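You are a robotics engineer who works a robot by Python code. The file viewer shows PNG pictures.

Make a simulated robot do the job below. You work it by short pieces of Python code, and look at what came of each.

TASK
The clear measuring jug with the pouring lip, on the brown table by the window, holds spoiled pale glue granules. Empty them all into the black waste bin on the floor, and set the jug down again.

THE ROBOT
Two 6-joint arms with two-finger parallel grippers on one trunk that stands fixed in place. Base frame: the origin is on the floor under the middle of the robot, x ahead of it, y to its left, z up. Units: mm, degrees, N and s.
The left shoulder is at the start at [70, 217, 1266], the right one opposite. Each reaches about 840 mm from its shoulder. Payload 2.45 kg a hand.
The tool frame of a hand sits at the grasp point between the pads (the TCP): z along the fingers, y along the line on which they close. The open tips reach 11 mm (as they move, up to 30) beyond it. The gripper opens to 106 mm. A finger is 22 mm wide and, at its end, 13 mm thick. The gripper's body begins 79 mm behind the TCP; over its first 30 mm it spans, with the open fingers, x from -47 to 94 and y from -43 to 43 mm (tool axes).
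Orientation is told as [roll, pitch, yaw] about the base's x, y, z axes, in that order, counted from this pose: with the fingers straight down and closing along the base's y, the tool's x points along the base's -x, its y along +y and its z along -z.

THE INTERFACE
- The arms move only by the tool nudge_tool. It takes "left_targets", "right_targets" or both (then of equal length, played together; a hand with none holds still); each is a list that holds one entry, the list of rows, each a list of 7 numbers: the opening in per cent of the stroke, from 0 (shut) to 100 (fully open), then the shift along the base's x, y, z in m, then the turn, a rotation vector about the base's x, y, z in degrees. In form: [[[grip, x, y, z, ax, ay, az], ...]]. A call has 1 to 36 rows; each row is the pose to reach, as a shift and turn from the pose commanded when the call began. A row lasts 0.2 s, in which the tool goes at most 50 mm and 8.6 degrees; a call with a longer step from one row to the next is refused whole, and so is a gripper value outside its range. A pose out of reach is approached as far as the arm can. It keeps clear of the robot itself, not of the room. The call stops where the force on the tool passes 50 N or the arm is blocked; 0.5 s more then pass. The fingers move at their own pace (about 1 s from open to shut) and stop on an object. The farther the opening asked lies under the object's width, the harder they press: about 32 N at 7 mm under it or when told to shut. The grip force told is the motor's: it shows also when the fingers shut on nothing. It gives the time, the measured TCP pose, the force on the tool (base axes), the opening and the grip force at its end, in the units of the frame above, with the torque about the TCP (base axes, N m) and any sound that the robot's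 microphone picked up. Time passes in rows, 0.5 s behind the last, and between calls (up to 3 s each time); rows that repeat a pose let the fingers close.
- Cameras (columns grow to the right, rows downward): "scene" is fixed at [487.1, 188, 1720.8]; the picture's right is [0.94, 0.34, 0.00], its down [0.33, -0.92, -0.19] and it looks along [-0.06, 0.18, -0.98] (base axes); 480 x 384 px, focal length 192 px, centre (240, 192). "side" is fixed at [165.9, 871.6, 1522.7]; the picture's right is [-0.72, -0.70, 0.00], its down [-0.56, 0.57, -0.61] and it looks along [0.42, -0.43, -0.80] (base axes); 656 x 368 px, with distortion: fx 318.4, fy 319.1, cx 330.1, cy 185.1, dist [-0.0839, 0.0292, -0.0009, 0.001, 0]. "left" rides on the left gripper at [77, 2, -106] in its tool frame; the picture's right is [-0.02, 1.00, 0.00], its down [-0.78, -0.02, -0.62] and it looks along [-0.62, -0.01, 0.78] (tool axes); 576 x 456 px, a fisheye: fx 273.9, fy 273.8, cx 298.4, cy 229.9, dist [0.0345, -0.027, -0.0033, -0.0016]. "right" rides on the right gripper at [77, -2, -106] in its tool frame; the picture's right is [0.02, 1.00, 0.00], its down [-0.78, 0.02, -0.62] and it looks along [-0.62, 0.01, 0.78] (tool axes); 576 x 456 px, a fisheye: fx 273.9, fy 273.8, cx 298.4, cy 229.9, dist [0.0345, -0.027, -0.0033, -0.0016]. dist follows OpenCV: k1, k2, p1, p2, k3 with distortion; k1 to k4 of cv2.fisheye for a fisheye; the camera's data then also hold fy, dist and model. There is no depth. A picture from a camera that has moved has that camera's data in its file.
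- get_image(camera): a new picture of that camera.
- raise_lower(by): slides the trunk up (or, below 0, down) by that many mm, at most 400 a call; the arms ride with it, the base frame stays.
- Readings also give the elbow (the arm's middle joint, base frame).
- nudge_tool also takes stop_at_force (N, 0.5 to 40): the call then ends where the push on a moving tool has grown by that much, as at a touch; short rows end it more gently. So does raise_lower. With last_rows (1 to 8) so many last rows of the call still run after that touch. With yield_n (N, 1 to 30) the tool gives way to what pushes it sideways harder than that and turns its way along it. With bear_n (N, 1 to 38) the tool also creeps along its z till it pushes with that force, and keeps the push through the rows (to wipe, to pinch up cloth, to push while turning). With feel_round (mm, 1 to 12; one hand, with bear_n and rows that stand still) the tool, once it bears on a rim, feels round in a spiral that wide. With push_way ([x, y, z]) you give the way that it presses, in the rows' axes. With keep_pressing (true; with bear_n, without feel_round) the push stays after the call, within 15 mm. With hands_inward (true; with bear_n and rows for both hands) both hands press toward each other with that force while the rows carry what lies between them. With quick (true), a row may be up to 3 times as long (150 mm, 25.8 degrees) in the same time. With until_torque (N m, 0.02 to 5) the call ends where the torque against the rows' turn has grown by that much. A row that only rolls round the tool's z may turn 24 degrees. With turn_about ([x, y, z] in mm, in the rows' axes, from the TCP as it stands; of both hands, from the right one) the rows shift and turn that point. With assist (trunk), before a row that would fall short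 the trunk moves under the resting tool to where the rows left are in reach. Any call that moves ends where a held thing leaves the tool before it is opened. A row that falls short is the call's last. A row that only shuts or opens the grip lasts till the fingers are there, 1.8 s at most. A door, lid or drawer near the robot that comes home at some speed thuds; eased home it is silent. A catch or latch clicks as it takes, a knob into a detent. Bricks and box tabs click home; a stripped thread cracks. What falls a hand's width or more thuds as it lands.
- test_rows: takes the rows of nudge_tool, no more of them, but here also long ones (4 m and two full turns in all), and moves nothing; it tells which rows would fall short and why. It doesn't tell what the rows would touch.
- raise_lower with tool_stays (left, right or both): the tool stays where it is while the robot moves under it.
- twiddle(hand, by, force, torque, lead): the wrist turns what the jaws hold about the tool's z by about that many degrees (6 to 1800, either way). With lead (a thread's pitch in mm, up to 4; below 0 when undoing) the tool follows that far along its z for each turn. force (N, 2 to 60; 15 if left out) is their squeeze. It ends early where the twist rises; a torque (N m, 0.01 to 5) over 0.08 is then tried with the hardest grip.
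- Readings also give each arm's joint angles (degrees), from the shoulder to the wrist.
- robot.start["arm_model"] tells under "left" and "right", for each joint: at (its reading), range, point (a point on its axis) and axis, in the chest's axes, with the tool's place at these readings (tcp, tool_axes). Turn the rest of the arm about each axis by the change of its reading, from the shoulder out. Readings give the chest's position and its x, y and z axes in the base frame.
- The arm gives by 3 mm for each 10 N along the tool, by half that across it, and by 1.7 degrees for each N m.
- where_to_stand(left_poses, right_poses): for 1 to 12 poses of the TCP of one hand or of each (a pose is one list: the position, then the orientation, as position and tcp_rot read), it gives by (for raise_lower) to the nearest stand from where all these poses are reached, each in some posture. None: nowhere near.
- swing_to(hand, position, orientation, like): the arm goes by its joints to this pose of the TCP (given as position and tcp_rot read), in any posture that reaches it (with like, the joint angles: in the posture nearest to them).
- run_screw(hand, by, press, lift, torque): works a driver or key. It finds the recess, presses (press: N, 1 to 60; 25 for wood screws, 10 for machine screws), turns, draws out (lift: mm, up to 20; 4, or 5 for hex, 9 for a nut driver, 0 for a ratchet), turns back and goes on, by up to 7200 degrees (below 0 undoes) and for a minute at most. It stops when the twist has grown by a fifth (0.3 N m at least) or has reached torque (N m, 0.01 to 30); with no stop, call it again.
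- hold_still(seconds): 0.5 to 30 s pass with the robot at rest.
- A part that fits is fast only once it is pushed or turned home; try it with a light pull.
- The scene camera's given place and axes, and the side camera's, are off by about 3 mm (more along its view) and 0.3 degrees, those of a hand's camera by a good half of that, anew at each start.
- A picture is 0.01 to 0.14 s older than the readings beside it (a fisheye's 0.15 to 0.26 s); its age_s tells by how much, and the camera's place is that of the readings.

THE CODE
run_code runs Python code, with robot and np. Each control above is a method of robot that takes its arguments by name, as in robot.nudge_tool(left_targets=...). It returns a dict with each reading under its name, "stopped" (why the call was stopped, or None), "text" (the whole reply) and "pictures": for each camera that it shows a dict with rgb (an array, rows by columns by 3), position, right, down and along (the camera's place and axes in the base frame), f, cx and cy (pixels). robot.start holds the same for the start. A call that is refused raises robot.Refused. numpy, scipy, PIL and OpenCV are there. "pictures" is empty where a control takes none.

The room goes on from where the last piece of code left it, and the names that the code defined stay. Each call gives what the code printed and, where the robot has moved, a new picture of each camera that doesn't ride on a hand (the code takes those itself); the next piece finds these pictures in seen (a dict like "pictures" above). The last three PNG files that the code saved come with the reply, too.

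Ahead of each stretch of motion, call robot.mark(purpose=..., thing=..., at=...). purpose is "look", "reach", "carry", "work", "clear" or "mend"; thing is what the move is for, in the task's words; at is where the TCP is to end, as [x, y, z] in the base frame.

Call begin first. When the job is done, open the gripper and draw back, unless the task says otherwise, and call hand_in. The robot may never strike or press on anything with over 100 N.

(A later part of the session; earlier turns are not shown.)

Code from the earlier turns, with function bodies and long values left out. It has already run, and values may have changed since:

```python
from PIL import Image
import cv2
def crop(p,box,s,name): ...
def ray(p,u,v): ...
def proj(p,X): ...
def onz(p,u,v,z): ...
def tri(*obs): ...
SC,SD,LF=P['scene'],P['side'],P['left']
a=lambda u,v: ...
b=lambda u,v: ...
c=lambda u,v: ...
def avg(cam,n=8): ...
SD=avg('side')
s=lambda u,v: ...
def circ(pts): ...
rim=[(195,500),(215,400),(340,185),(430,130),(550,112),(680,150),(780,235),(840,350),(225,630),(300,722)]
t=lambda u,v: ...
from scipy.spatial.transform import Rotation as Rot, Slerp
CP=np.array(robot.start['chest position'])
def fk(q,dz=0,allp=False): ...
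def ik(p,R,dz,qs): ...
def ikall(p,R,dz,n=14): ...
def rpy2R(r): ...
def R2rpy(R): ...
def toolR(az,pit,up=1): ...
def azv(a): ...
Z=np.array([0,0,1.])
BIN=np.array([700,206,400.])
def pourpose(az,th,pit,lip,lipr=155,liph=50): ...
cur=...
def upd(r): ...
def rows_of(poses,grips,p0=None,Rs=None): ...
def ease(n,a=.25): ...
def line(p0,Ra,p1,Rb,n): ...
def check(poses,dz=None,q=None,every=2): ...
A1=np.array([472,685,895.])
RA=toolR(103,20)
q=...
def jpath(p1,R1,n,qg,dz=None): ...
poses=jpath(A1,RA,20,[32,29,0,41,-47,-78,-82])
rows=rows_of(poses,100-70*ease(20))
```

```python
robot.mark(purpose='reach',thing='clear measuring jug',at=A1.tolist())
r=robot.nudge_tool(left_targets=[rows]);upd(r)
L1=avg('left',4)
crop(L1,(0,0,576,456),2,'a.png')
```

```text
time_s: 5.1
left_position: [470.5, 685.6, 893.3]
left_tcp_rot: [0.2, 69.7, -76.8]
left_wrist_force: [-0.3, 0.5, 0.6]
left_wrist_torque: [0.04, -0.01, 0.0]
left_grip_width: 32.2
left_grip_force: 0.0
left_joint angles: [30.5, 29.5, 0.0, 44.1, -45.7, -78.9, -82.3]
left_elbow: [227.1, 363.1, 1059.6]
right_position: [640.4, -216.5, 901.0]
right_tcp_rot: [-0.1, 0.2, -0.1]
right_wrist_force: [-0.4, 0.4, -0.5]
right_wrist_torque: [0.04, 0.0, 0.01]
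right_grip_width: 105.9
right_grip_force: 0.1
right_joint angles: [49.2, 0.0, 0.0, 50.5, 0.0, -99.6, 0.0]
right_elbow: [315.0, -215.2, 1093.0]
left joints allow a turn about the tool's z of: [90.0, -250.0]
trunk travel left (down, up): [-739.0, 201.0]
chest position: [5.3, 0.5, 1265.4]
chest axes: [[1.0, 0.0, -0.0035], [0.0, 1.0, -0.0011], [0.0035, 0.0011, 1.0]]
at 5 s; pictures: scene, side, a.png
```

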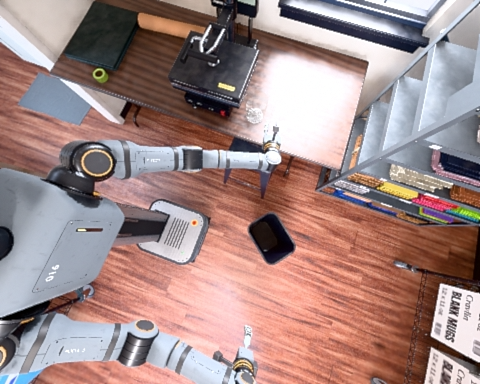

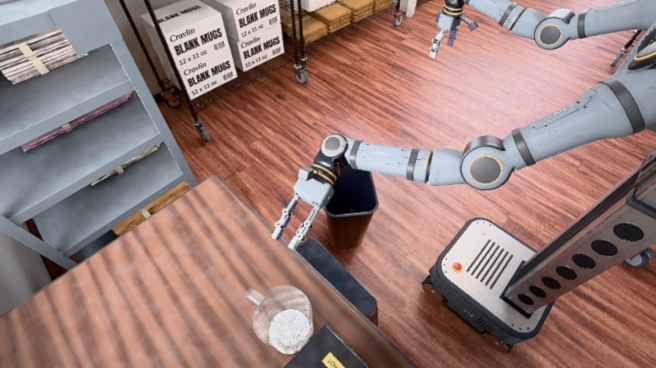

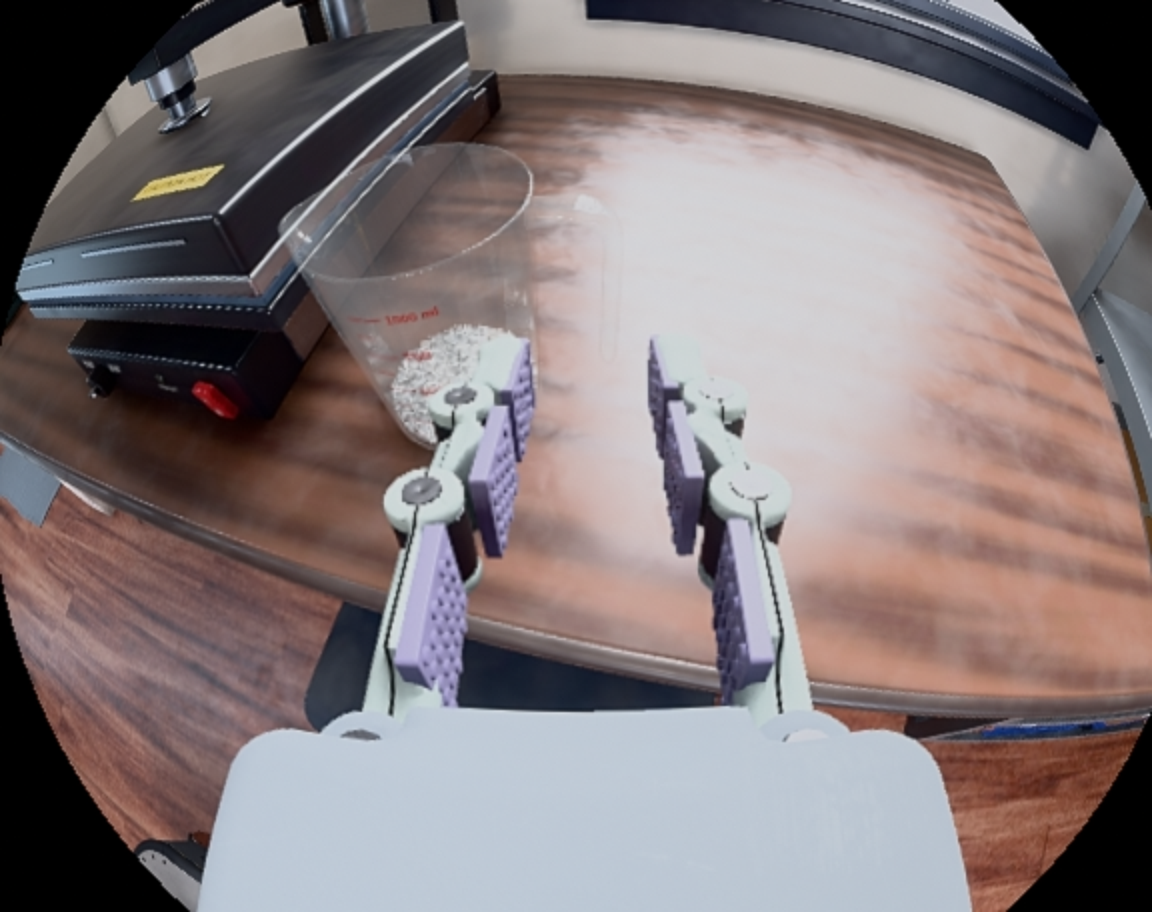

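```python
L1=avg('left',12)
crop(L1,(130,55,340,235),5,'a.png')
im=L1['rgb'][80:200,245:335].mean(2)
d=im-cv2.GaussianBlur(im,(0,0),3)
Image.fromarray(np.clip(128+d*12,0,255).astype(np.uint8)).resize((810,1080),Image.BICUBIC).save('b.png')
SD2=avg('side',4);crop(SD2,(255,125,365,265),8,'c.png')
print({k:v for k,v in L1.items() if k!='rgb'})
```

```text
{'position': array([ 488.1,  615.7, 1003.8]), 'right': array([ 0.98,  0.22, -0.02]), 'down': array([ 0.18, -0.84, -0.52]), 'along': array([-0.13,  0.5 , -0.85]), 'f': 273.9, 'cx': 298.4, 'cy': 229.9, 'fy': 273.8, 'dist': array([ 0.03, -0.03, -0.  , -0.  ]), 'model': 'fisheye', 'age_s': 0.173}
at 5 s; pictures: a.png, b.png, c.png
```

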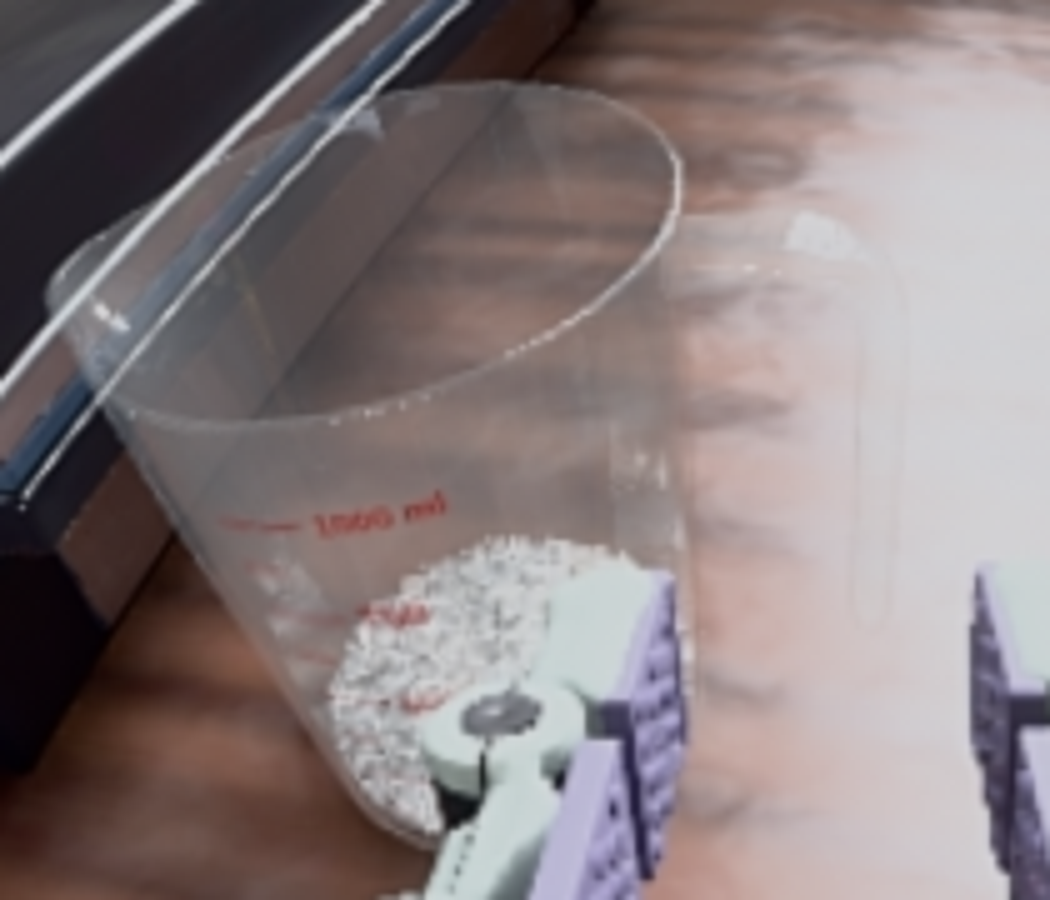

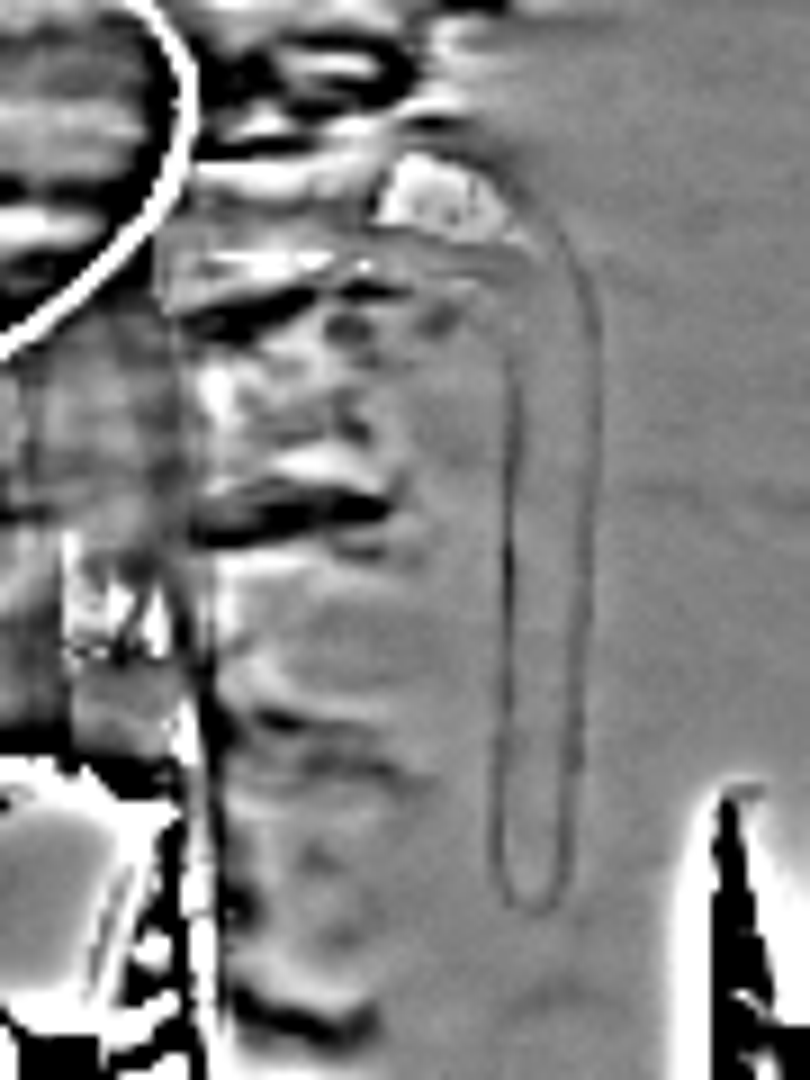

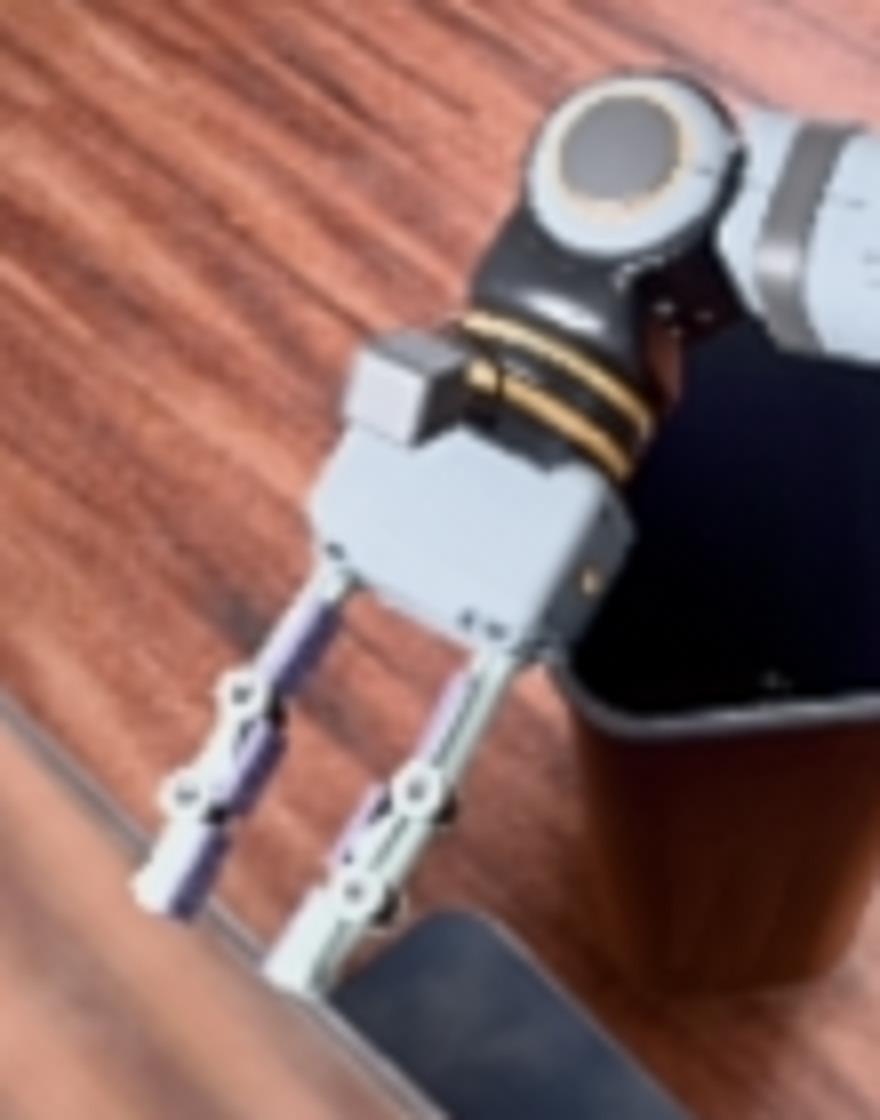

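```python
l=lambda u,v:(L1,130+u/5-.5,55+v/5-.5)
h=lambda u,v:(L1,245+u/9-.5,80+v/9-.5)
rim1=[(400,93),(510,82),(600,98),(665,140),(680,190),(650,255),(570,322),(450,378),(335,418),(250,428)]
for z in (860,865,870,875,880): print(z,circ([onz(*l(*q),z) for q in rim1]),circ([onz(*s(*q),z) for q in rim])[:2])
def onplane(p,u,v,X0,n):
    o,d=ray(p,u,v);return o+d*((X0-o)@n)/(d@n)
print('highlight/top outer',tri(h(440,200),s(165,197)))
print('handle root',tri(h(175,215),s(292,287)))
print('handle tip',tri(h(530,900),s(385,470)))
print('lip',tri(l(50,295),s(855,640)))
for az in (13,):
  C=np.array([356,814,720.]);n=azv(az+90);rr=azv(az)
  for nm,o in dict(in_top=h(515,380),out_top=h(600,380),in_mid=h(508,580),out_mid=h(587,580),in_bot=h(495,850),out_bot=h(568,850),tip=h(530,910),top=h(300,215),wall=h(190,450),wall2=h(215,700),rim=h(185,150),lip=l(50,295)).items():
    X=onplane(*o,C,n);print(nm,X.round(1),'r',round((X-C)@rr,1))
# pads in tool frame
for nm,(u,v) in dict(Ltip=(529,341),Lpadend=(513,392),Rtip=(650,338),Rpadend=(663,390),Lj=(459,394),Lj_out=(428,402),Lj2=(421,489),Lj2_out=(384,497),Ltipout=(485,343)).items():
    X=onplane(L1,u/2-.5,v/2-.5,cur['p']+11*cur['R'][:,0],cur['R'][:,0]);print(nm,(cur['R'].T@(X-cur['p'])).round(1))
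print('press',tri((L1,218/2,212/2),b(582,742),a(397,395)))
for uv in ((251,274),(256,294),(280,318)): print(onplane(L1,uv[0]/2,uv[1]/2,np.array([0,771,0.]),np.array([0,1,0.])))
```

```text
860 (array([334.18, 834.47]), np.float64(65.8), array([-0.5,  0.5, -0.1,  0.1,  0.2,  0.2, -0.2, -1.2,  0.7,  0.4])) (array([359.27, 813.49]), np.float64(60.5))
865 (array([339.53, 826.86]), np.float64(63.5), array([-0.5,  0.4, -0. ,  0.1,  0.2,  0.2, -0.2, -1.2,  0.7,  0.3])) (array([357.81, 813.93]), np.float64(60.0))
870 (array([344.88, 819.26]), np.float64(61.2), array([-0.5,  0.4, -0. ,  0.1,  0.2,  0.2, -0.2, -1.1,  0.6,  0.3])) (array([356.35, 814.37]), np.float64(59.5))
875 (array([350.23, 811.65]), np.float64(58.9), array([-0.5,  0.4, -0. ,  0.1,  0.2,  0.2, -0.2, -1.1,  0.6,  0.3])) (array([354.9 , 814.81]), np.float64(59.1))
880 (array([355.58, 804.04]), np.float64(56.6), array([-0.4,  0.4, -0. ,  0.1,  0.2,  0.1, -0.2, -1. ,  0.6,  0.3])) (array([353.44, 815.24]), np.float64(58.6))
highlight/top outer (array([435.2, 831.6, 866.7]), [3.6, 3.6])
handle root (array([407.1, 825.6, 865. ]), [1.9, 1.9])
handle tip (array([424.4, 835.9, 740. ]), [15.9, 15.9])
lip (array([285.3, 794.4, 873.3]), [3.0, 3.0])
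in_top [439.  833.2 841. ] r 85.2
out_top [448.  835.2 840.9] r 94.4
in_mid [437.9 832.9 811.8] r 84.1
out_mid [446.9 835.  811.6] r 93.3
in_bot [435.7 832.4 765. ] r 81.8
out_bot [445.  834.5 764.8] r 91.3
tip [440.1 833.4 753. ] r 86.3
top [417.7 828.3 863.3] r 63.4
wall [403.6 825.  832.6] r 48.8
wall2 [402.5 824.7 793.5] r 47.7
rim [407.  825.8 871.9] r 52.3
lip [278.7 796.1 870.1] r -79.4
Ltip [ 11.  -19.8  34.9]
Lpadend [ 11.  -20.7   6.8]
Rtip [11.  14.5 35.3]
Rpadend [11.  15.4  6.5]
Lj [ 11.  -34.2   6.7]
Lj_out [ 11.  -41.3   3.5]
Lj2 [ 11.  -34.5 -28.5]
Lj2_out [ 11.  -41.7 -30.8]
Ltipout [ 11.  -32.6  34.7]
press (array([273.8, 770.1, 898.1]), [2.5, 3.5, 3.9])
[272.04 771.   859.7 ]
[267.08 771.   845.29]
[275.18 771.   827.63]
at 5 s; pictures: none, as the robot has not moved
```

```python
SC2=avg('scene',4)
# bin rim outline from dark mask in three cameras
def contour(p,seed,thr):
    g=np.asarray(p['rgb']).astype(float);g=cv2.resize(g,None,fx=4,fy=4,interpolation=cv2.INTER_CUBIC)
    m=((g[...,0]-g[...,2]<thr)&(g[...,0]<130)).astype(np.uint8)
    m=cv2.morphologyEx(m,cv2.MORPH_OPEN,np.ones((7,7)))
    n,lab=cv2.connectedComponents(m);m=(lab==lab[seed[1]*4,seed[0]*4]).astype(np.uint8)
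    cs=max(cv2.findContours(m,cv2.RETR_EXTERNAL,cv2.CHAIN_APPROX_NONE)[0],key=len)[::6,0]
    return (cs+.5)/4-.5
for nm,p,seed in (('scene',SC2,(272,240)),('side',SD,(348,186)),('left',LF,(296,165))):
    cs=contour(p,seed,30)
    for z in (390,400,410):
        X=np.array([onz(p,u,v,z)[:2] for u,v in cs],np.float32);rc=cv2.minAreaRect(X);print(nm,z,np.round(rc[0]),np.round(rc[1]),round(rc[2]))
def pourpose(az,th,pit,lip):
    Rp=Rot.from_rotvec(-np.radians(th)*azv(az)).as_matrix();Rt=toolR(az,pit)
    off=Rp@(168*azv(az+90)+62*Z+16*Rt[:,2])
    return lip-off,Rp@Rt
for pit in (8,15):
 for dz in (-300,-350):
  Gp=np.array([446,834.7,810])-16*toolR(103.5,pit)[:,2]
  print('PICK',pit,dz,ik(Gp,toolR(103.5,pit),dz,[42,50,0,47,-36,-75,-104]))
  for az in (22,32):
    q=np.array([20,0,0,60,-100,-40,-40.]);print(pit,dz,az)
    for th,lo,lz in ((30,130,620),(70,25,470),(90,-20,428),(110,-40,408),(135,-40,400)):
        p,R=pourpose(az,th,pit,np.r_[BIN[:2]+lo*azv(az+90)[:2],lz]);q,e=ik(p,R,dz,q)
        print('   ',th,p.round(0),q.round(0),round(e,1))
```

```text
scene 390 [699. 203.] [236. 310.] 49
scene 400 [697. 203.] [234. 307.] 49
scene 410 [696. 203.] [232. 305.] 49
side 390 [702. 211.] [238. 346.] 51
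side 400 [697. 217.] [236. 343.] 51
side 410 [692. 223.] [234. 340.] 51
left 390 [709. 209.] [260. 319.] 51
left 400 [705. 209.] [256. 313.] 51
left 410 [701. 209.] [252. 308.] 51
PICK 8 -300 (array([ 42.28,  45.89,   0.  ,  44.68, -47.51, -73.78, -98.81]), np.float64(4.231951617795369e-13))
8 -300 22
    30 [702. 158. 652.] [ 16. -18.   0.  74. -88. -24. -78.] 0.0
    70 [719. 118. 607.] [  23.  -17.    0.   53. -126.  -27.    3.] 0.0
    90 [715. 126. 596.] [  23.  -16.    0.   49. -137.  -29.   35.] 0.0
    110 [700. 164. 586.] [  20.  -12.    0.   52. -143.  -30.   64.] 0.0
    135 [672. 234. 561.] [  16.   -5.    0.   52. -148.  -34.  101.] 0.0
8 -300 32
    30 [711. 159. 652.] [  23.  -20.    0.   64. -100.  -37.  -65.] 0.0
    70 [734. 122. 607.] [  35.  -18.    0.   33. -124.  -43.    6.] 0.0
    90 [729. 130. 596.] [  37.  -17.    0.   27. -131.  -46.   35.] 0.0
    110 [707. 165. 586.] [  28.  -14.    0.   38. -134.  -44.   57.] 0.0
    135 [667. 229. 561.] [  19.   -9.    0.   46. -138.  -44.   89.] 0.0
PICK 8 -350 (array([  44.39,   48.01,    0.  ,   49.62,  -45.28,  -76.32, -105.44]), np.float64(3.266288222541355e-13))
8 -350 22
    30 [702. 158. 652.] [ 16. -20.   0.  82. -72. -26. -97.] 0.0
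    70 [719. 118. 607.] [  20.  -20.    0.   66. -109.  -22.  -19.] 0.0
    90 [715. 126. 596.] [  19.  -18.    0.   63. -122.  -23.   16.] 0.0
    110 [700. 164. 586.] [  16.  -14.    0.   66. -129.  -22.   47.] 0.0
    135 [672. 234. 561.] [  11.   -6.    0.   68. -137.  -25.   87.] 0.0
8 -350 32
    30 [711. 159. 652.] [ 22. -22.   0.  73. -90. -37. -80.] 0.0
    70 [734. 122. 607.] [  29.  -21.    0.   52. -113.  -37.  -11.] 0.0
    90 [729. 130. 596.] [  28.  -19.    0.   49. -121.  -38.   17.] 0.0
    110 [707. 165. 586.] [  22.  -17.    0.   56. -125.  -36.   42.] 0.0
    135 [667. 229. 561.] [  14.  -10.    0.   63. -129.  -36.   75.] 0.0
PICK 15 -300 (array([  44.05,   47.34,    0.  ,   46.19,  -39.36,  -75.82, -104.09]), np.float64(4.1079288143369317e-13))
15 -300 22
    30 [702. 159. 654.] [  16.  -17.    0.   80.  -59.  -25. -105.] 0.0
    70 [718. 120. 608.] [  20.  -15.    0.   60. -118.  -16.   -4.] 0.0
    90 [715. 128. 596.] [  20.  -13.    0.   54. -146.  -21.   45.] 0.0
    110 [699. 166. 586.] [  19.   -9.    0.   52. -158.  -27.   80.] 0.0
    135 [671. 235. 560.] [  18.   -2.    0.   45. -162.  -40.  115.] 0.0
15 -300 32
    30 [710. 160. 654.] [ 21. -20.   0.  71. -80. -34. -84.] 0.0
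    70 [733. 124. 608.] [  28.  -17.    0.   47. -118.  -30.   -2.] 0.0
    90 [728. 132. 596.] [  29.  -15.    0.   40. -135.  -35.   35.] 0.0
    110 [706. 167. 586.] [  25.  -12.    0.   42. -144.  -38.   66.] 0.0
    135 [667. 230. 560.] [  20.   -7.    0.   41. -149.  -47.  101.] 0.0
PICK 15 -350 (array([  47.48,   48.94,    0.  ,   49.68,  -38.53,  -78.45, -110.17]), np.float64(4.479234931991394e-13))
15 -350 22
    30 [702. 159. 654.] [  16.  -19.    0.   87.  -49.  -31. -119.] 0.0
    70 [718. 120. 608.] [ 18. -17.   0.  72. -84. -14. -41.] 0.0
    90 [715. 128. 596.] [  17.  -15.    0.   68. -124.  -13.   20.] 0.0
    110 [699. 166. 586.] [  15.  -10.    0.   67. -147.  -18.   67.] 0.0
    135 [671. 235. 560.] [  12.   -3.    0.   64. -156.  -28.  108.] 0.0
15 -350 32
    30 [710. 160. 654.] [ 21. -22.   0.  79. -71. -37. -98.] 0.0
    70 [733. 124. 608.] [  24.  -19.    0.   61. -103.  -27.  -23.] 0.0
    90 [728. 132. 596.] [  24.  -17.    0.   57. -121.  -27.   17.] 0.0
    110 [706. 167. 586.] [  19.  -14.    0.   60. -134.  -29.   51.] 0.0
    135 [667. 230. 560.] [  13.   -8.    0.   60. -143.  -36.   90.] 0.0
at 5 s; pictures: none, as the robot has not moved
```

```python
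H=np.array([445.7,834.7,810.]);RG_=toolR(103.5,8)
Gp=H-16*RG_[:,2];A2=Gp-50*RG_[:,2]
robot.mark(purpose='reach',thing='clear measuring jug',at=Gp.round(0).tolist())
r=robot.raise_lower(by=-320,tool_stays='left');upd(r)
if r['stopped'] is None and abs(cur['dz']+320)<15:
    poses=line(cur['p'],cur['R'],A2,RG_,8);check(poses)
    r=robot.nudge_tool(left_targets=[rows_of(poses,24)]);upd(r)
L2=avg('left',10)
crop(L2,(0,0,576,456),2,'a.png')
```

```text
time_s: 10.3
left_position: [470.9, 687.2, 895.0]
left_tcp_rot: [0.2, 69.8, -76.8]
left_wrist_force: [-0.1, 0.2, -0.7]
left_wrist_torque: [0.0, 0.01, -0.01]
left_grip_width: 32.2
left_grip_force: 0.2
left_joint angles: [43.8, 43.2, 0.0, 77.9, -37.8, -103.7, -121.8]
left_elbow: [241.7, 423.2, 811.8]
right_position: [641.8, -216.7, 581.2]
right_tcp_rot: [-0.1, 0.2, -0.1]
right_wrist_force: [0.6, 0.3, -0.1]
right_wrist_torque: [0.0, -0.01, -0.03]
right_grip_width: 105.9
right_grip_force: 0.1
right_joint angles: [49.5, 0.0, 0.0, 50.1, 0.0, -99.5, 0.0]
right_elbow: [314.1, -217.6, 776.1]
trunk travel left (down, up): [-419.0, 521.0]
chest position: [2.7, 0.3, 946.1]
chest axes: [[1.0, 0.0, -0.0037], [0.0, 1.0, -0.0012], [0.0037, 0.0012, 1.0]]
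0 [470. 691. 892.] [  44.   43.    0.   76.  -38. -102. -121.] 0.0 elbow [242. 419. 809.]
2 [468. 715. 870.] [  40.   44.    0.   73.  -39.  -97. -116.] 0.0 elbow [230. 425. 804.]
4 [464. 743. 844.] [  38.   45.    0.   67.  -41.  -91. -111.] 0.0 elbow [222. 428. 799.]
6 [461. 768. 822.] [  38.   45.    0.   60.  -44.  -85. -105.] 0.0 elbow [221. 427. 798.]
7 [461. 771. 819.] [  38.   45.    0.   59.  -45.  -84. -105.] 0.0 elbow [221. 427. 798.]
time_s: 12.2
left_position: [459.9, 768.8, 819.1]
left_tcp_rot: [-2.2, 81.8, -78.4]
left_wrist_force: [0.4, 0.4, 0.2]
left_wrist_torque: [0.03, -0.01, -0.04]
left_grip_width: 24.9
left_grip_force: 0.1
left_joint angles: [36.8, 45.5, 0.0, 60.4, -44.1, -84.9, -105.2]
left_elbow: [217.4, 430.1, 793.2]
right_position: [641.9, -216.7, 580.8]
right_tcp_rot: [-0.1, 0.2, -0.1]
right_wrist_force: [-0.6, 0.3, 0.0]
right_wrist_torque: [0.01, 0.02, 0.02]
right_grip_width: 105.9
right_grip_force: 0.1
right_joint angles: [49.5, 0.1, 0.0, 50.0, 0.1, -99.4, 0.0]
right_elbow: [315.9, -216.9, 776.9]
left joints allow a turn about the tool's z of: [60.0, -270.0]
trunk travel left (down, up): [-419.0, 521.0]
chest position: [2.7, 0.4, 946.2]
chest axes: [[1.0, 0.0, -0.0037], [0.0, 1.0, -0.0013], [0.0037, 0.0013, 1.0]]
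at 12 s; pictures: scene, side, a.png
```

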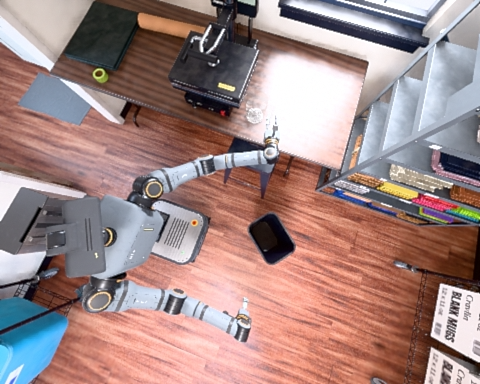

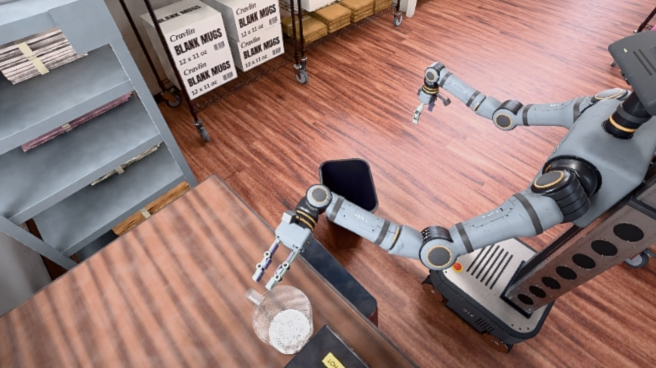

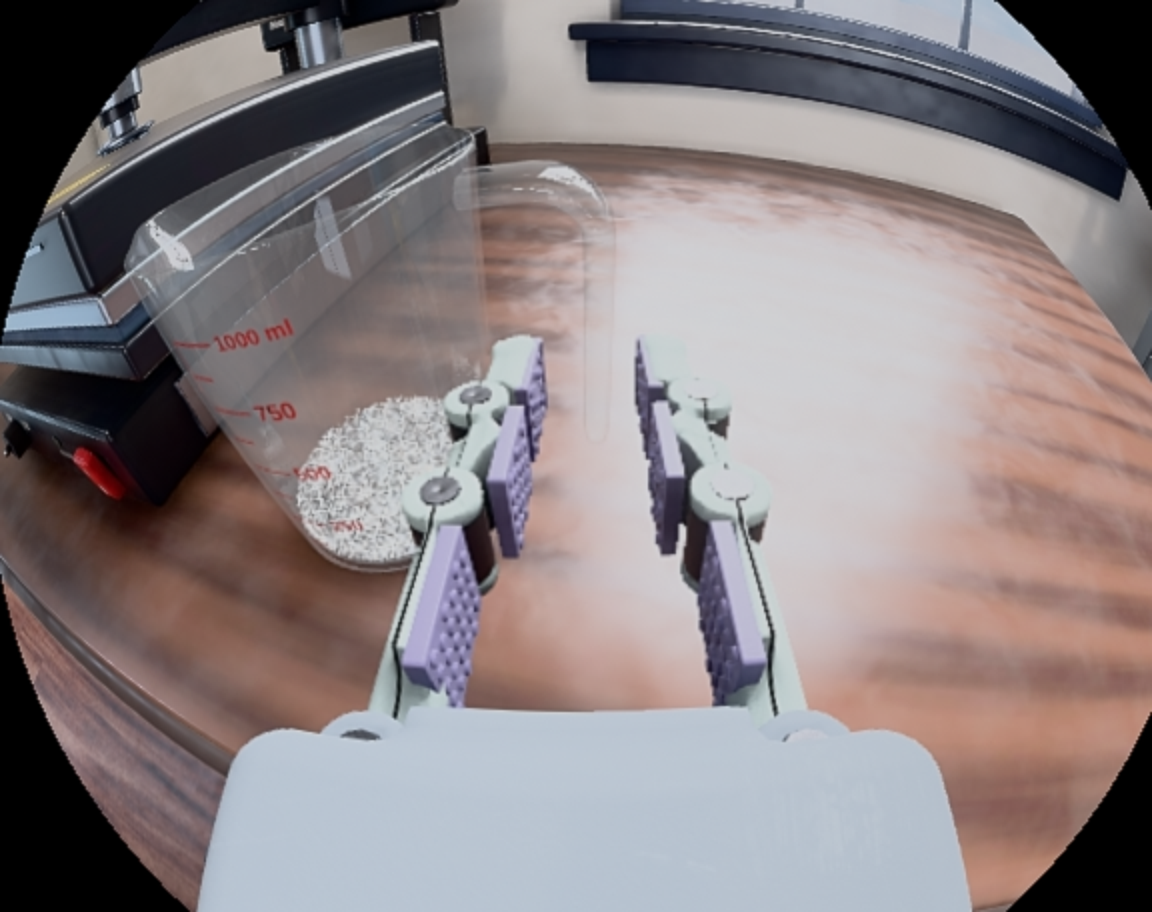

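```python
m=lambda u,v:(L2,u/2-.5,v/2-.5)
print('tip',tri(m(596,443),h(530,910)))
print('root near',tri(m(460,205),h(165,300)))
print('highlight',tri(m(566,178),h(440,200),s(165,197)))
for nm,uv in dict(i=(584,330),o=(612,330),i2=(584,250),o2=(616,250),i3=(585,420),o3=(608,420),wall=(486,330)).items():
    X=onplane(*m(*uv),H,azv(103.5));print(nm,X,cur['R'].T@(X-cur['p']))
for nm,uv in dict(L=(542,340),R=(638,338),L2=(529,390),R2=(648,388)).items():
    X=onplane(*m(*uv),cur['p']+11*cur['R'][:,0],cur['R'][:,0]);print(nm,(cur['R'].T@(X-cur['p'])).round(1))
SD3=avg('side',4);crop(SD3,(230,220,330,340),9,'a.png')
print((proj(SD3,[cur['p']+cur['R']@[11,y,z] for y in (-13,13) for z in (0,30)])+.5-[230,220])*9)
crop(L2,(210,60,350,240),6,'b.png')
print(cur['R'].T@(Gp-cur['p']))
```

```text
tip (array([439.6, 838.6, 747.6]), [0.7, 0.7])
root near (array([405.8, 820.5, 857.1]), [1.0, 1.0])
highlight (array([435.9, 831.9, 864.4]), [1.9, 4.1, 3.8])
i [439.12 833.12 808.15] [-1.25 -4.8  68.29]
o [448.47 835.36 807.91] [-1.45  4.81 68.28]
i2 [440.34 833.41 838.33] [28.62 -3.72 63.99]
o2 [450.03 835.74 838.08] [28.42  6.25 63.97]
i3 [437.73 832.79 766.2 ] [-42.78  -6.    74.28]
o3 [446.53 834.9  765.98] [-42.96   3.05  74.26]
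wall [406.03 825.18 809.68] [  0.1  -38.84  68.27]
L [ 11.  -15.5  35.6]
R [11.  11.5 35.6]
L2 [ 11.  -16.3   8.1]
R2 [11.  12.2  8. ]
[[397.31 499.89]
 [329.38 604.14]
 [315.28 449.73]
 [246.96 552.05]]
[ 0.55  1.86 51.99]
at 12 s; pictures: a.png, b.png
```

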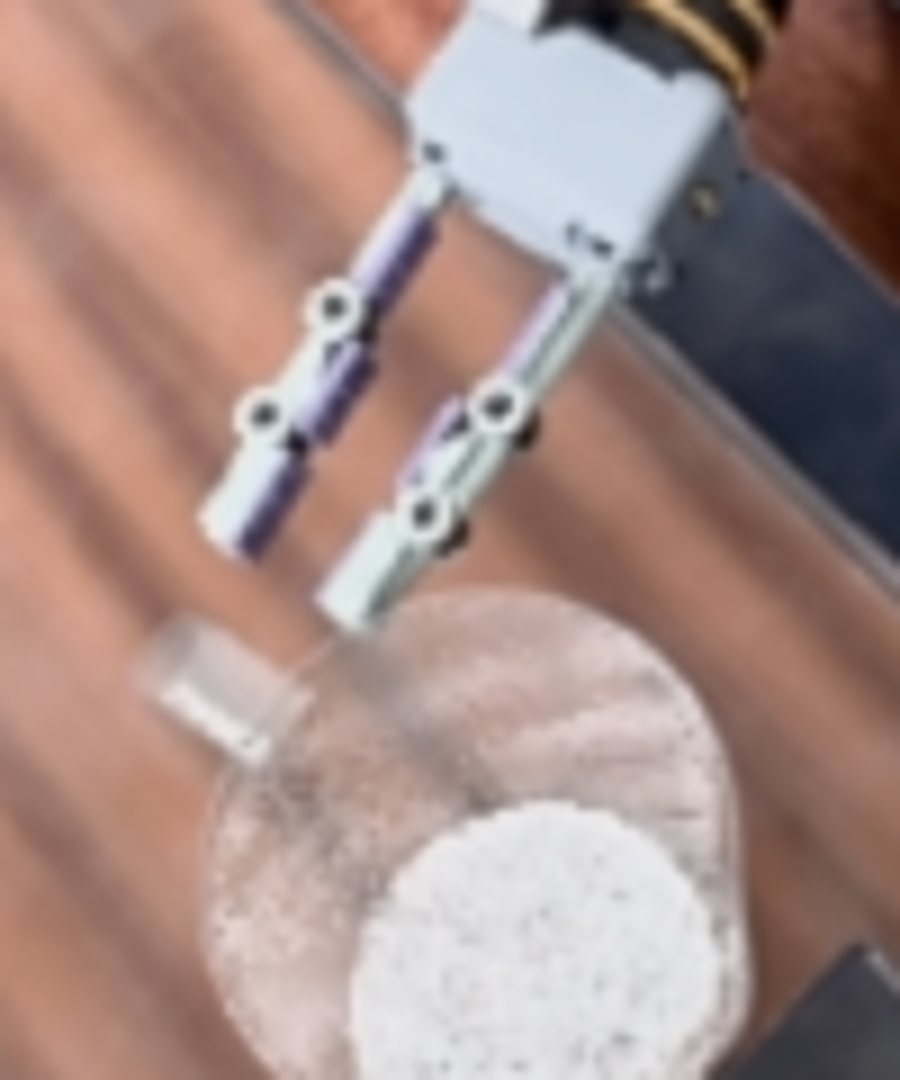

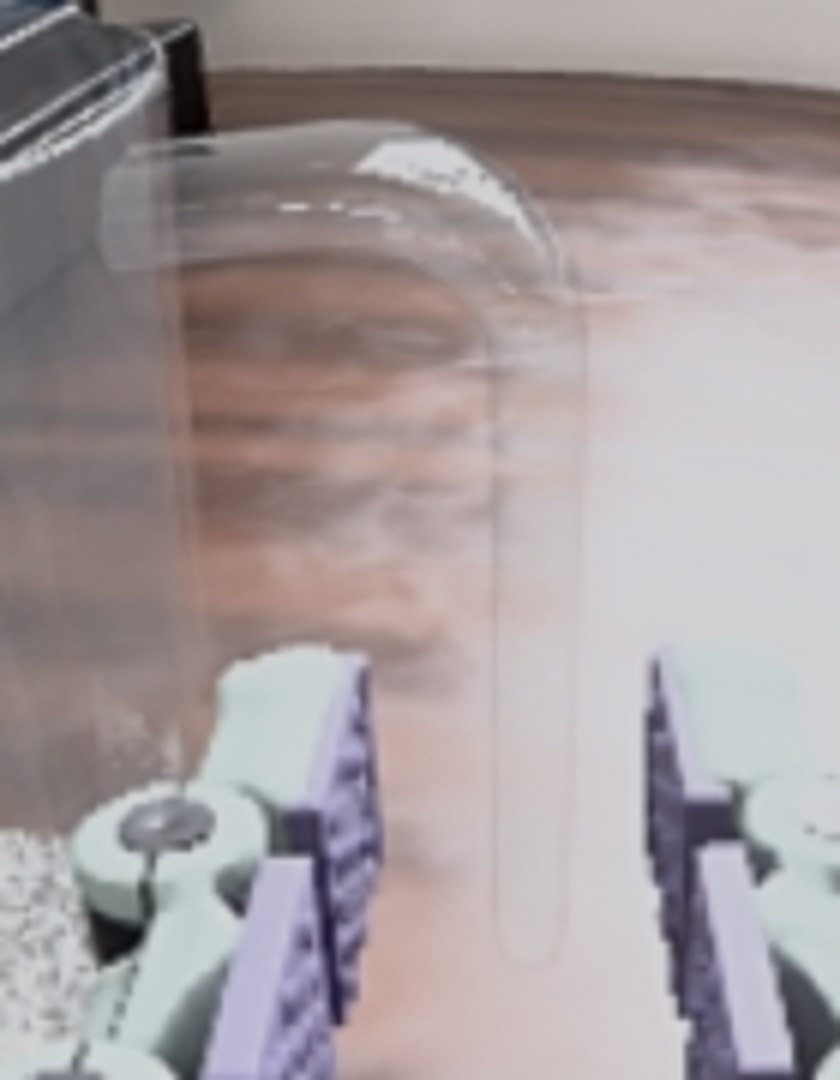

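```python
RG2=RG_@Rot.from_euler('z',1.7,degrees=True).as_matrix()
Gp2=Gp+0.4*RG_[:,1]-0.5*RG_[:,2]
poses=line(cur['p'],cur['R'],Gp2,RG2,6)
rows=rows_of(poses+[poses[-1]]*2,[24]*7+[0])
r=robot.nudge_tool(left_targets=[rows]);upd(r)
L3=avg('left',6);crop(L3,(0,0,576,456),2,'a.png')
SD3=avg('side',4);crop(SD3,(230,240,330,360),9,'b.png')
```

```text
time_s: 14.7
left_position: [450.6, 820.7, 812.0]
left_tcp_rot: [-12.9, 81.7, -89.6]
left_wrist_force: [0.2, 0.8, -0.3]
left_mean force: [0.48, 0.18, -0.02]
left_wrist_torque: [-0.01, 0.09, -0.01]
left_grip_width: 9.4
left_grip_force: 32.0
left_joint angles: [41.7, 47.5, 0.0, 48.6, -45.2, -75.5, -103.7]
left_elbow: [223.5, 434.9, 817.9]
right_position: [641.9, -216.6, 580.9]
right_tcp_rot: [-0.1, 0.2, -0.1]
right_wrist_force: [0.1, -0.3, -0.1]
right_mean force: [-0.02, 0.12, -0.03]
right_wrist_torque: [0.02, 0.0, 0.02]
right_grip_width: 105.9
right_grip_force: 0.1
right_joint angles: [49.5, 0.1, 0.0, 49.9, 0.1, -99.4, 0.0]
right_elbow: [315.9, -216.9, 776.9]
left joints allow a turn about the tool's z of: [70.0, -270.0]
trunk travel left (down, up): [-419.0, 521.0]
chest position: [2.6, 0.5, 946.2]
chest axes: [[1.0, 0.0, -0.0036], [0.0, 1.0, -0.0015], [0.0036, 0.0015, 1.0]]
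at 15 s; pictures: scene, side, a.png, b.png
```

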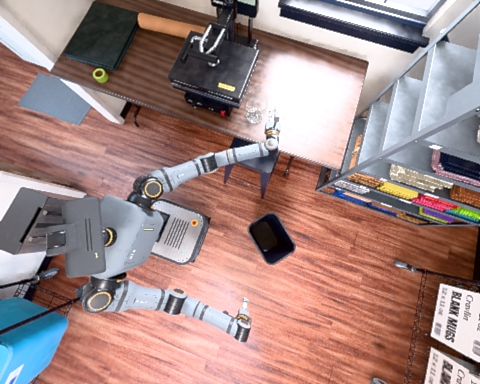

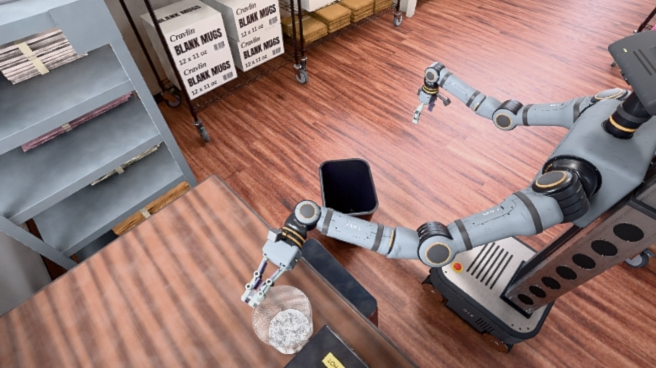

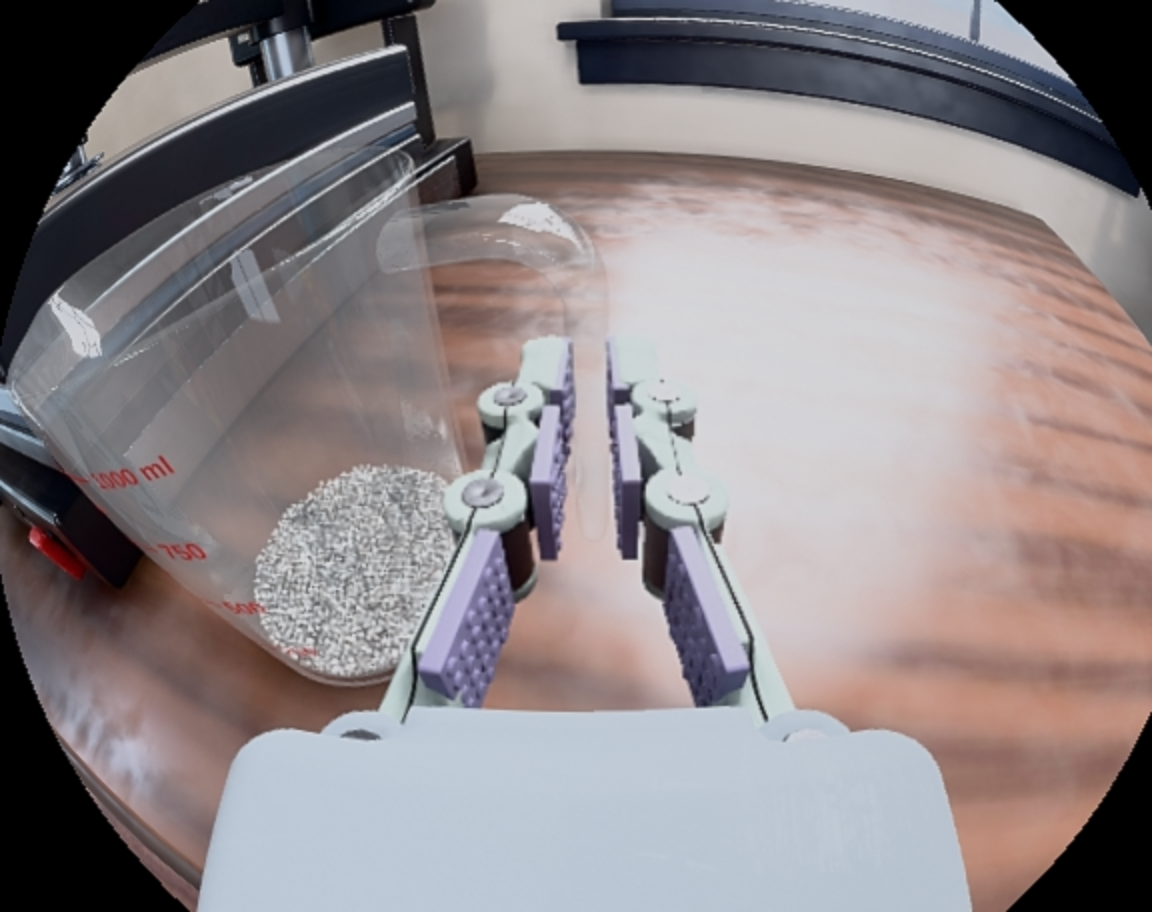

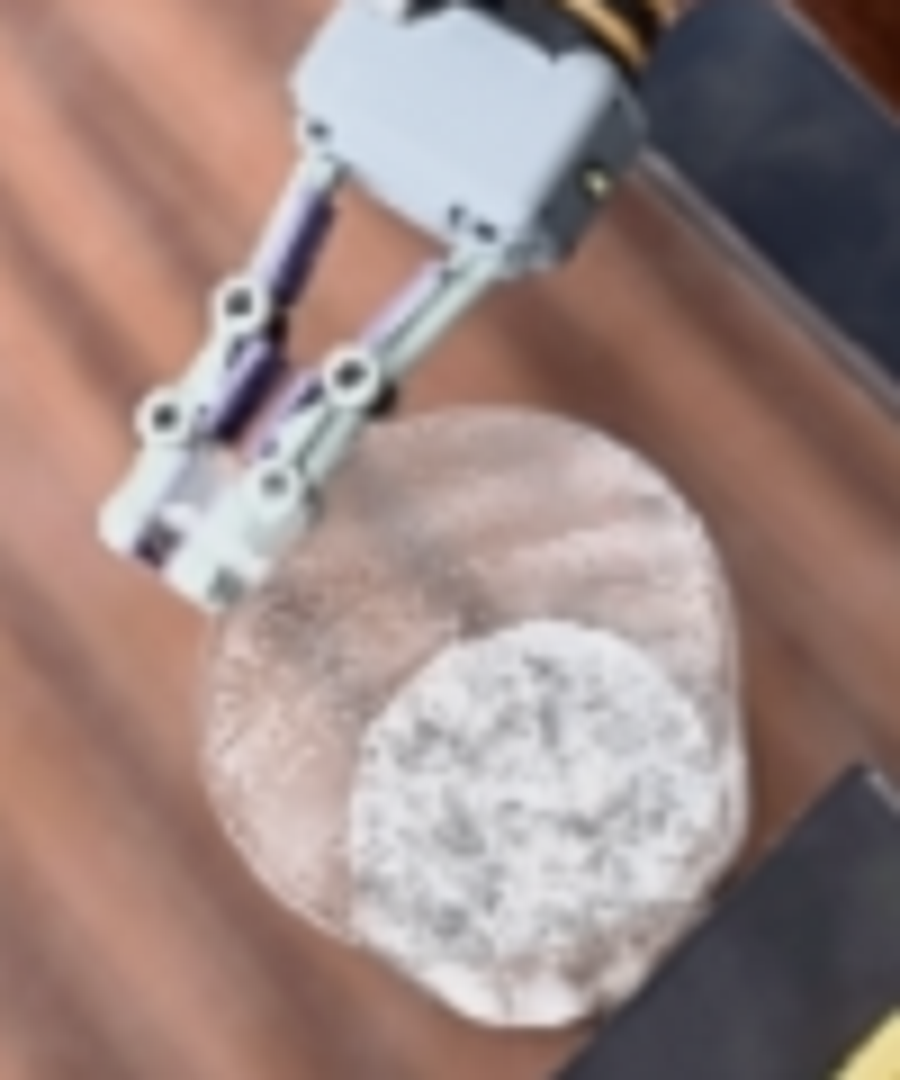

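```python
from scipy.interpolate import CubicSpline, PchipInterpolator
PG=cur['p'].copy();RGR=cur['R'].copy()
LIP=RGR.T@(np.array([283,795.5,872])-PG)
JC=np.array([352.5,813,720.])
jp=[JC+azv(t_)*rr_+[0,0,zz] for t_ in range(0,360,20) for rr_,zz in ((51,0),(55,76),(60,153))]+[[283,795.5,872]]
JP=(np.array(jp)-PG)@RGR
def jR(az,th): return Rot.from_rotvec(-np.radians(th)*azv(az)).as_matrix()@Rot.from_euler('z',az-103.5,degrees=True).as_matrix()@RGR
def spl(W,n,a=.25):
    W=np.array(W,float);d=np.r_[0,np.cumsum(np.linalg.norm(np.diff(W*[1,1,1,2,3],axis=0),axis=1))];f=PchipInterpolator(d/d[-1],W)
    return [(w[:3],jR(w[3],w[4])) for w in f(ease(n,a))]
AZP=26
W=[[*PG,103.5,0],[474,814,840,102,0],[540,720,858,89,0],[630,540,848,66,0],[690,340,775,42,0],[706,165,655,AZP,0]]
poses=spl(W,28)
check(poses)
for p,R in poses[:12]:
    X=JP@R.T+p;print(X.min(0).round(0),X.max(0).round(0))
rows=rows_of(poses,0);print(robot.test_rows(left_targets=[rows])['text'])
```

```text
0 [452. 821. 814.] [  44.   47.    0.   46.  -47.  -74. -104.] 0.0 elbow [233. 433. 820.]
2 [466. 817. 834.] [  48.   45.    0.   44.  -49.  -73. -106.] 0.0 elbow [245. 429. 829.]
4 [492. 799. 848.] [  50.   43.    0.   47.  -50.  -73. -109.] 0.0 elbow [254. 421. 829.]
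6 [529. 740. 857.] [  43.   41.    0.   62.  -46.  -77. -115.] 0.0 elbow [244. 411. 801.]
8 [566. 674. 857.] [  39.   36.    0.   73.  -45.  -78. -119.] 0.0 elbow [244. 390. 777.]
10 [601. 607. 854.] [  37.   29.    0.   81.  -47.  -76. -124.] 0.0 elbow [249. 360. 755.]
12 [630. 539. 848.] [  35.   21.    0.   86.  -49.  -73. -128.] 0.0 elbow [252. 324. 736.]
14 [655. 471. 833.] [  32.   13.    0.   89.  -51.  -68. -131.] 0.0 elbow [250. 283. 718.]
16 [677. 403. 805.] [  29.    4.    0.   90.  -55.  -60. -133.] 0.0 elbow [241. 239. 702.]
18 [691. 336. 773.] [  26.   -4.    0.   89.  -60.  -52. -133.] 0.0 elbow [226. 196. 692.]
20 [699. 272. 737.] [  23.  -11.    0.   86.  -67.  -45. -130.] 0.0 elbow [209. 158. 689.]
22 [704. 219. 699.] [  21.  -16.    0.   81.  -76.  -38. -123.] 0.0 elbow [198. 133. 690.]
24 [706. 184. 671.] [  20.  -19.    0.   76.  -84.  -35. -116.] 0.0 elbow [193. 120. 692.]
26 [706. 167. 657.] [  20.  -20.    0.   73.  -88.  -34. -111.] 0.0 elbow [192. 115. 694.]
27 [706. 165. 655.] [  20.  -20.    0.   73.  -89.  -34. -111.] 0.0 elbow [192. 114. 694.]
[285. 754. 722.] [414. 872. 875.]
[290. 753. 730.] [420. 872. 883.]
[298. 752. 742.] [428. 870. 895.]
[310. 748. 750.] [440. 867. 903.]
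[323. 738. 756.] [454. 857. 909.]
[340. 719. 762.] [471. 839. 915.]
[360. 693. 765.] [491. 812. 918.]
[380. 667. 766.] [511. 786. 919.]
[401. 642. 765.] [532. 760. 918.]
[422. 615. 764.] [552. 735. 917.]
[443. 588. 762.] [571. 708. 915.]
[463. 561. 759.] [590. 680. 912.]
left hand would fall short: row 21, 22, 23, 24, 25, 26, 27, 28 (row 21: the arm would meet the robot's body; short by 11.0 mm and 1.0 degrees; the last pose is in reach with the trunk moved by 150.0 mm; with assist the robot looks for a place from which the rows are in reach)
at 15 s; pictures: scene, side
```

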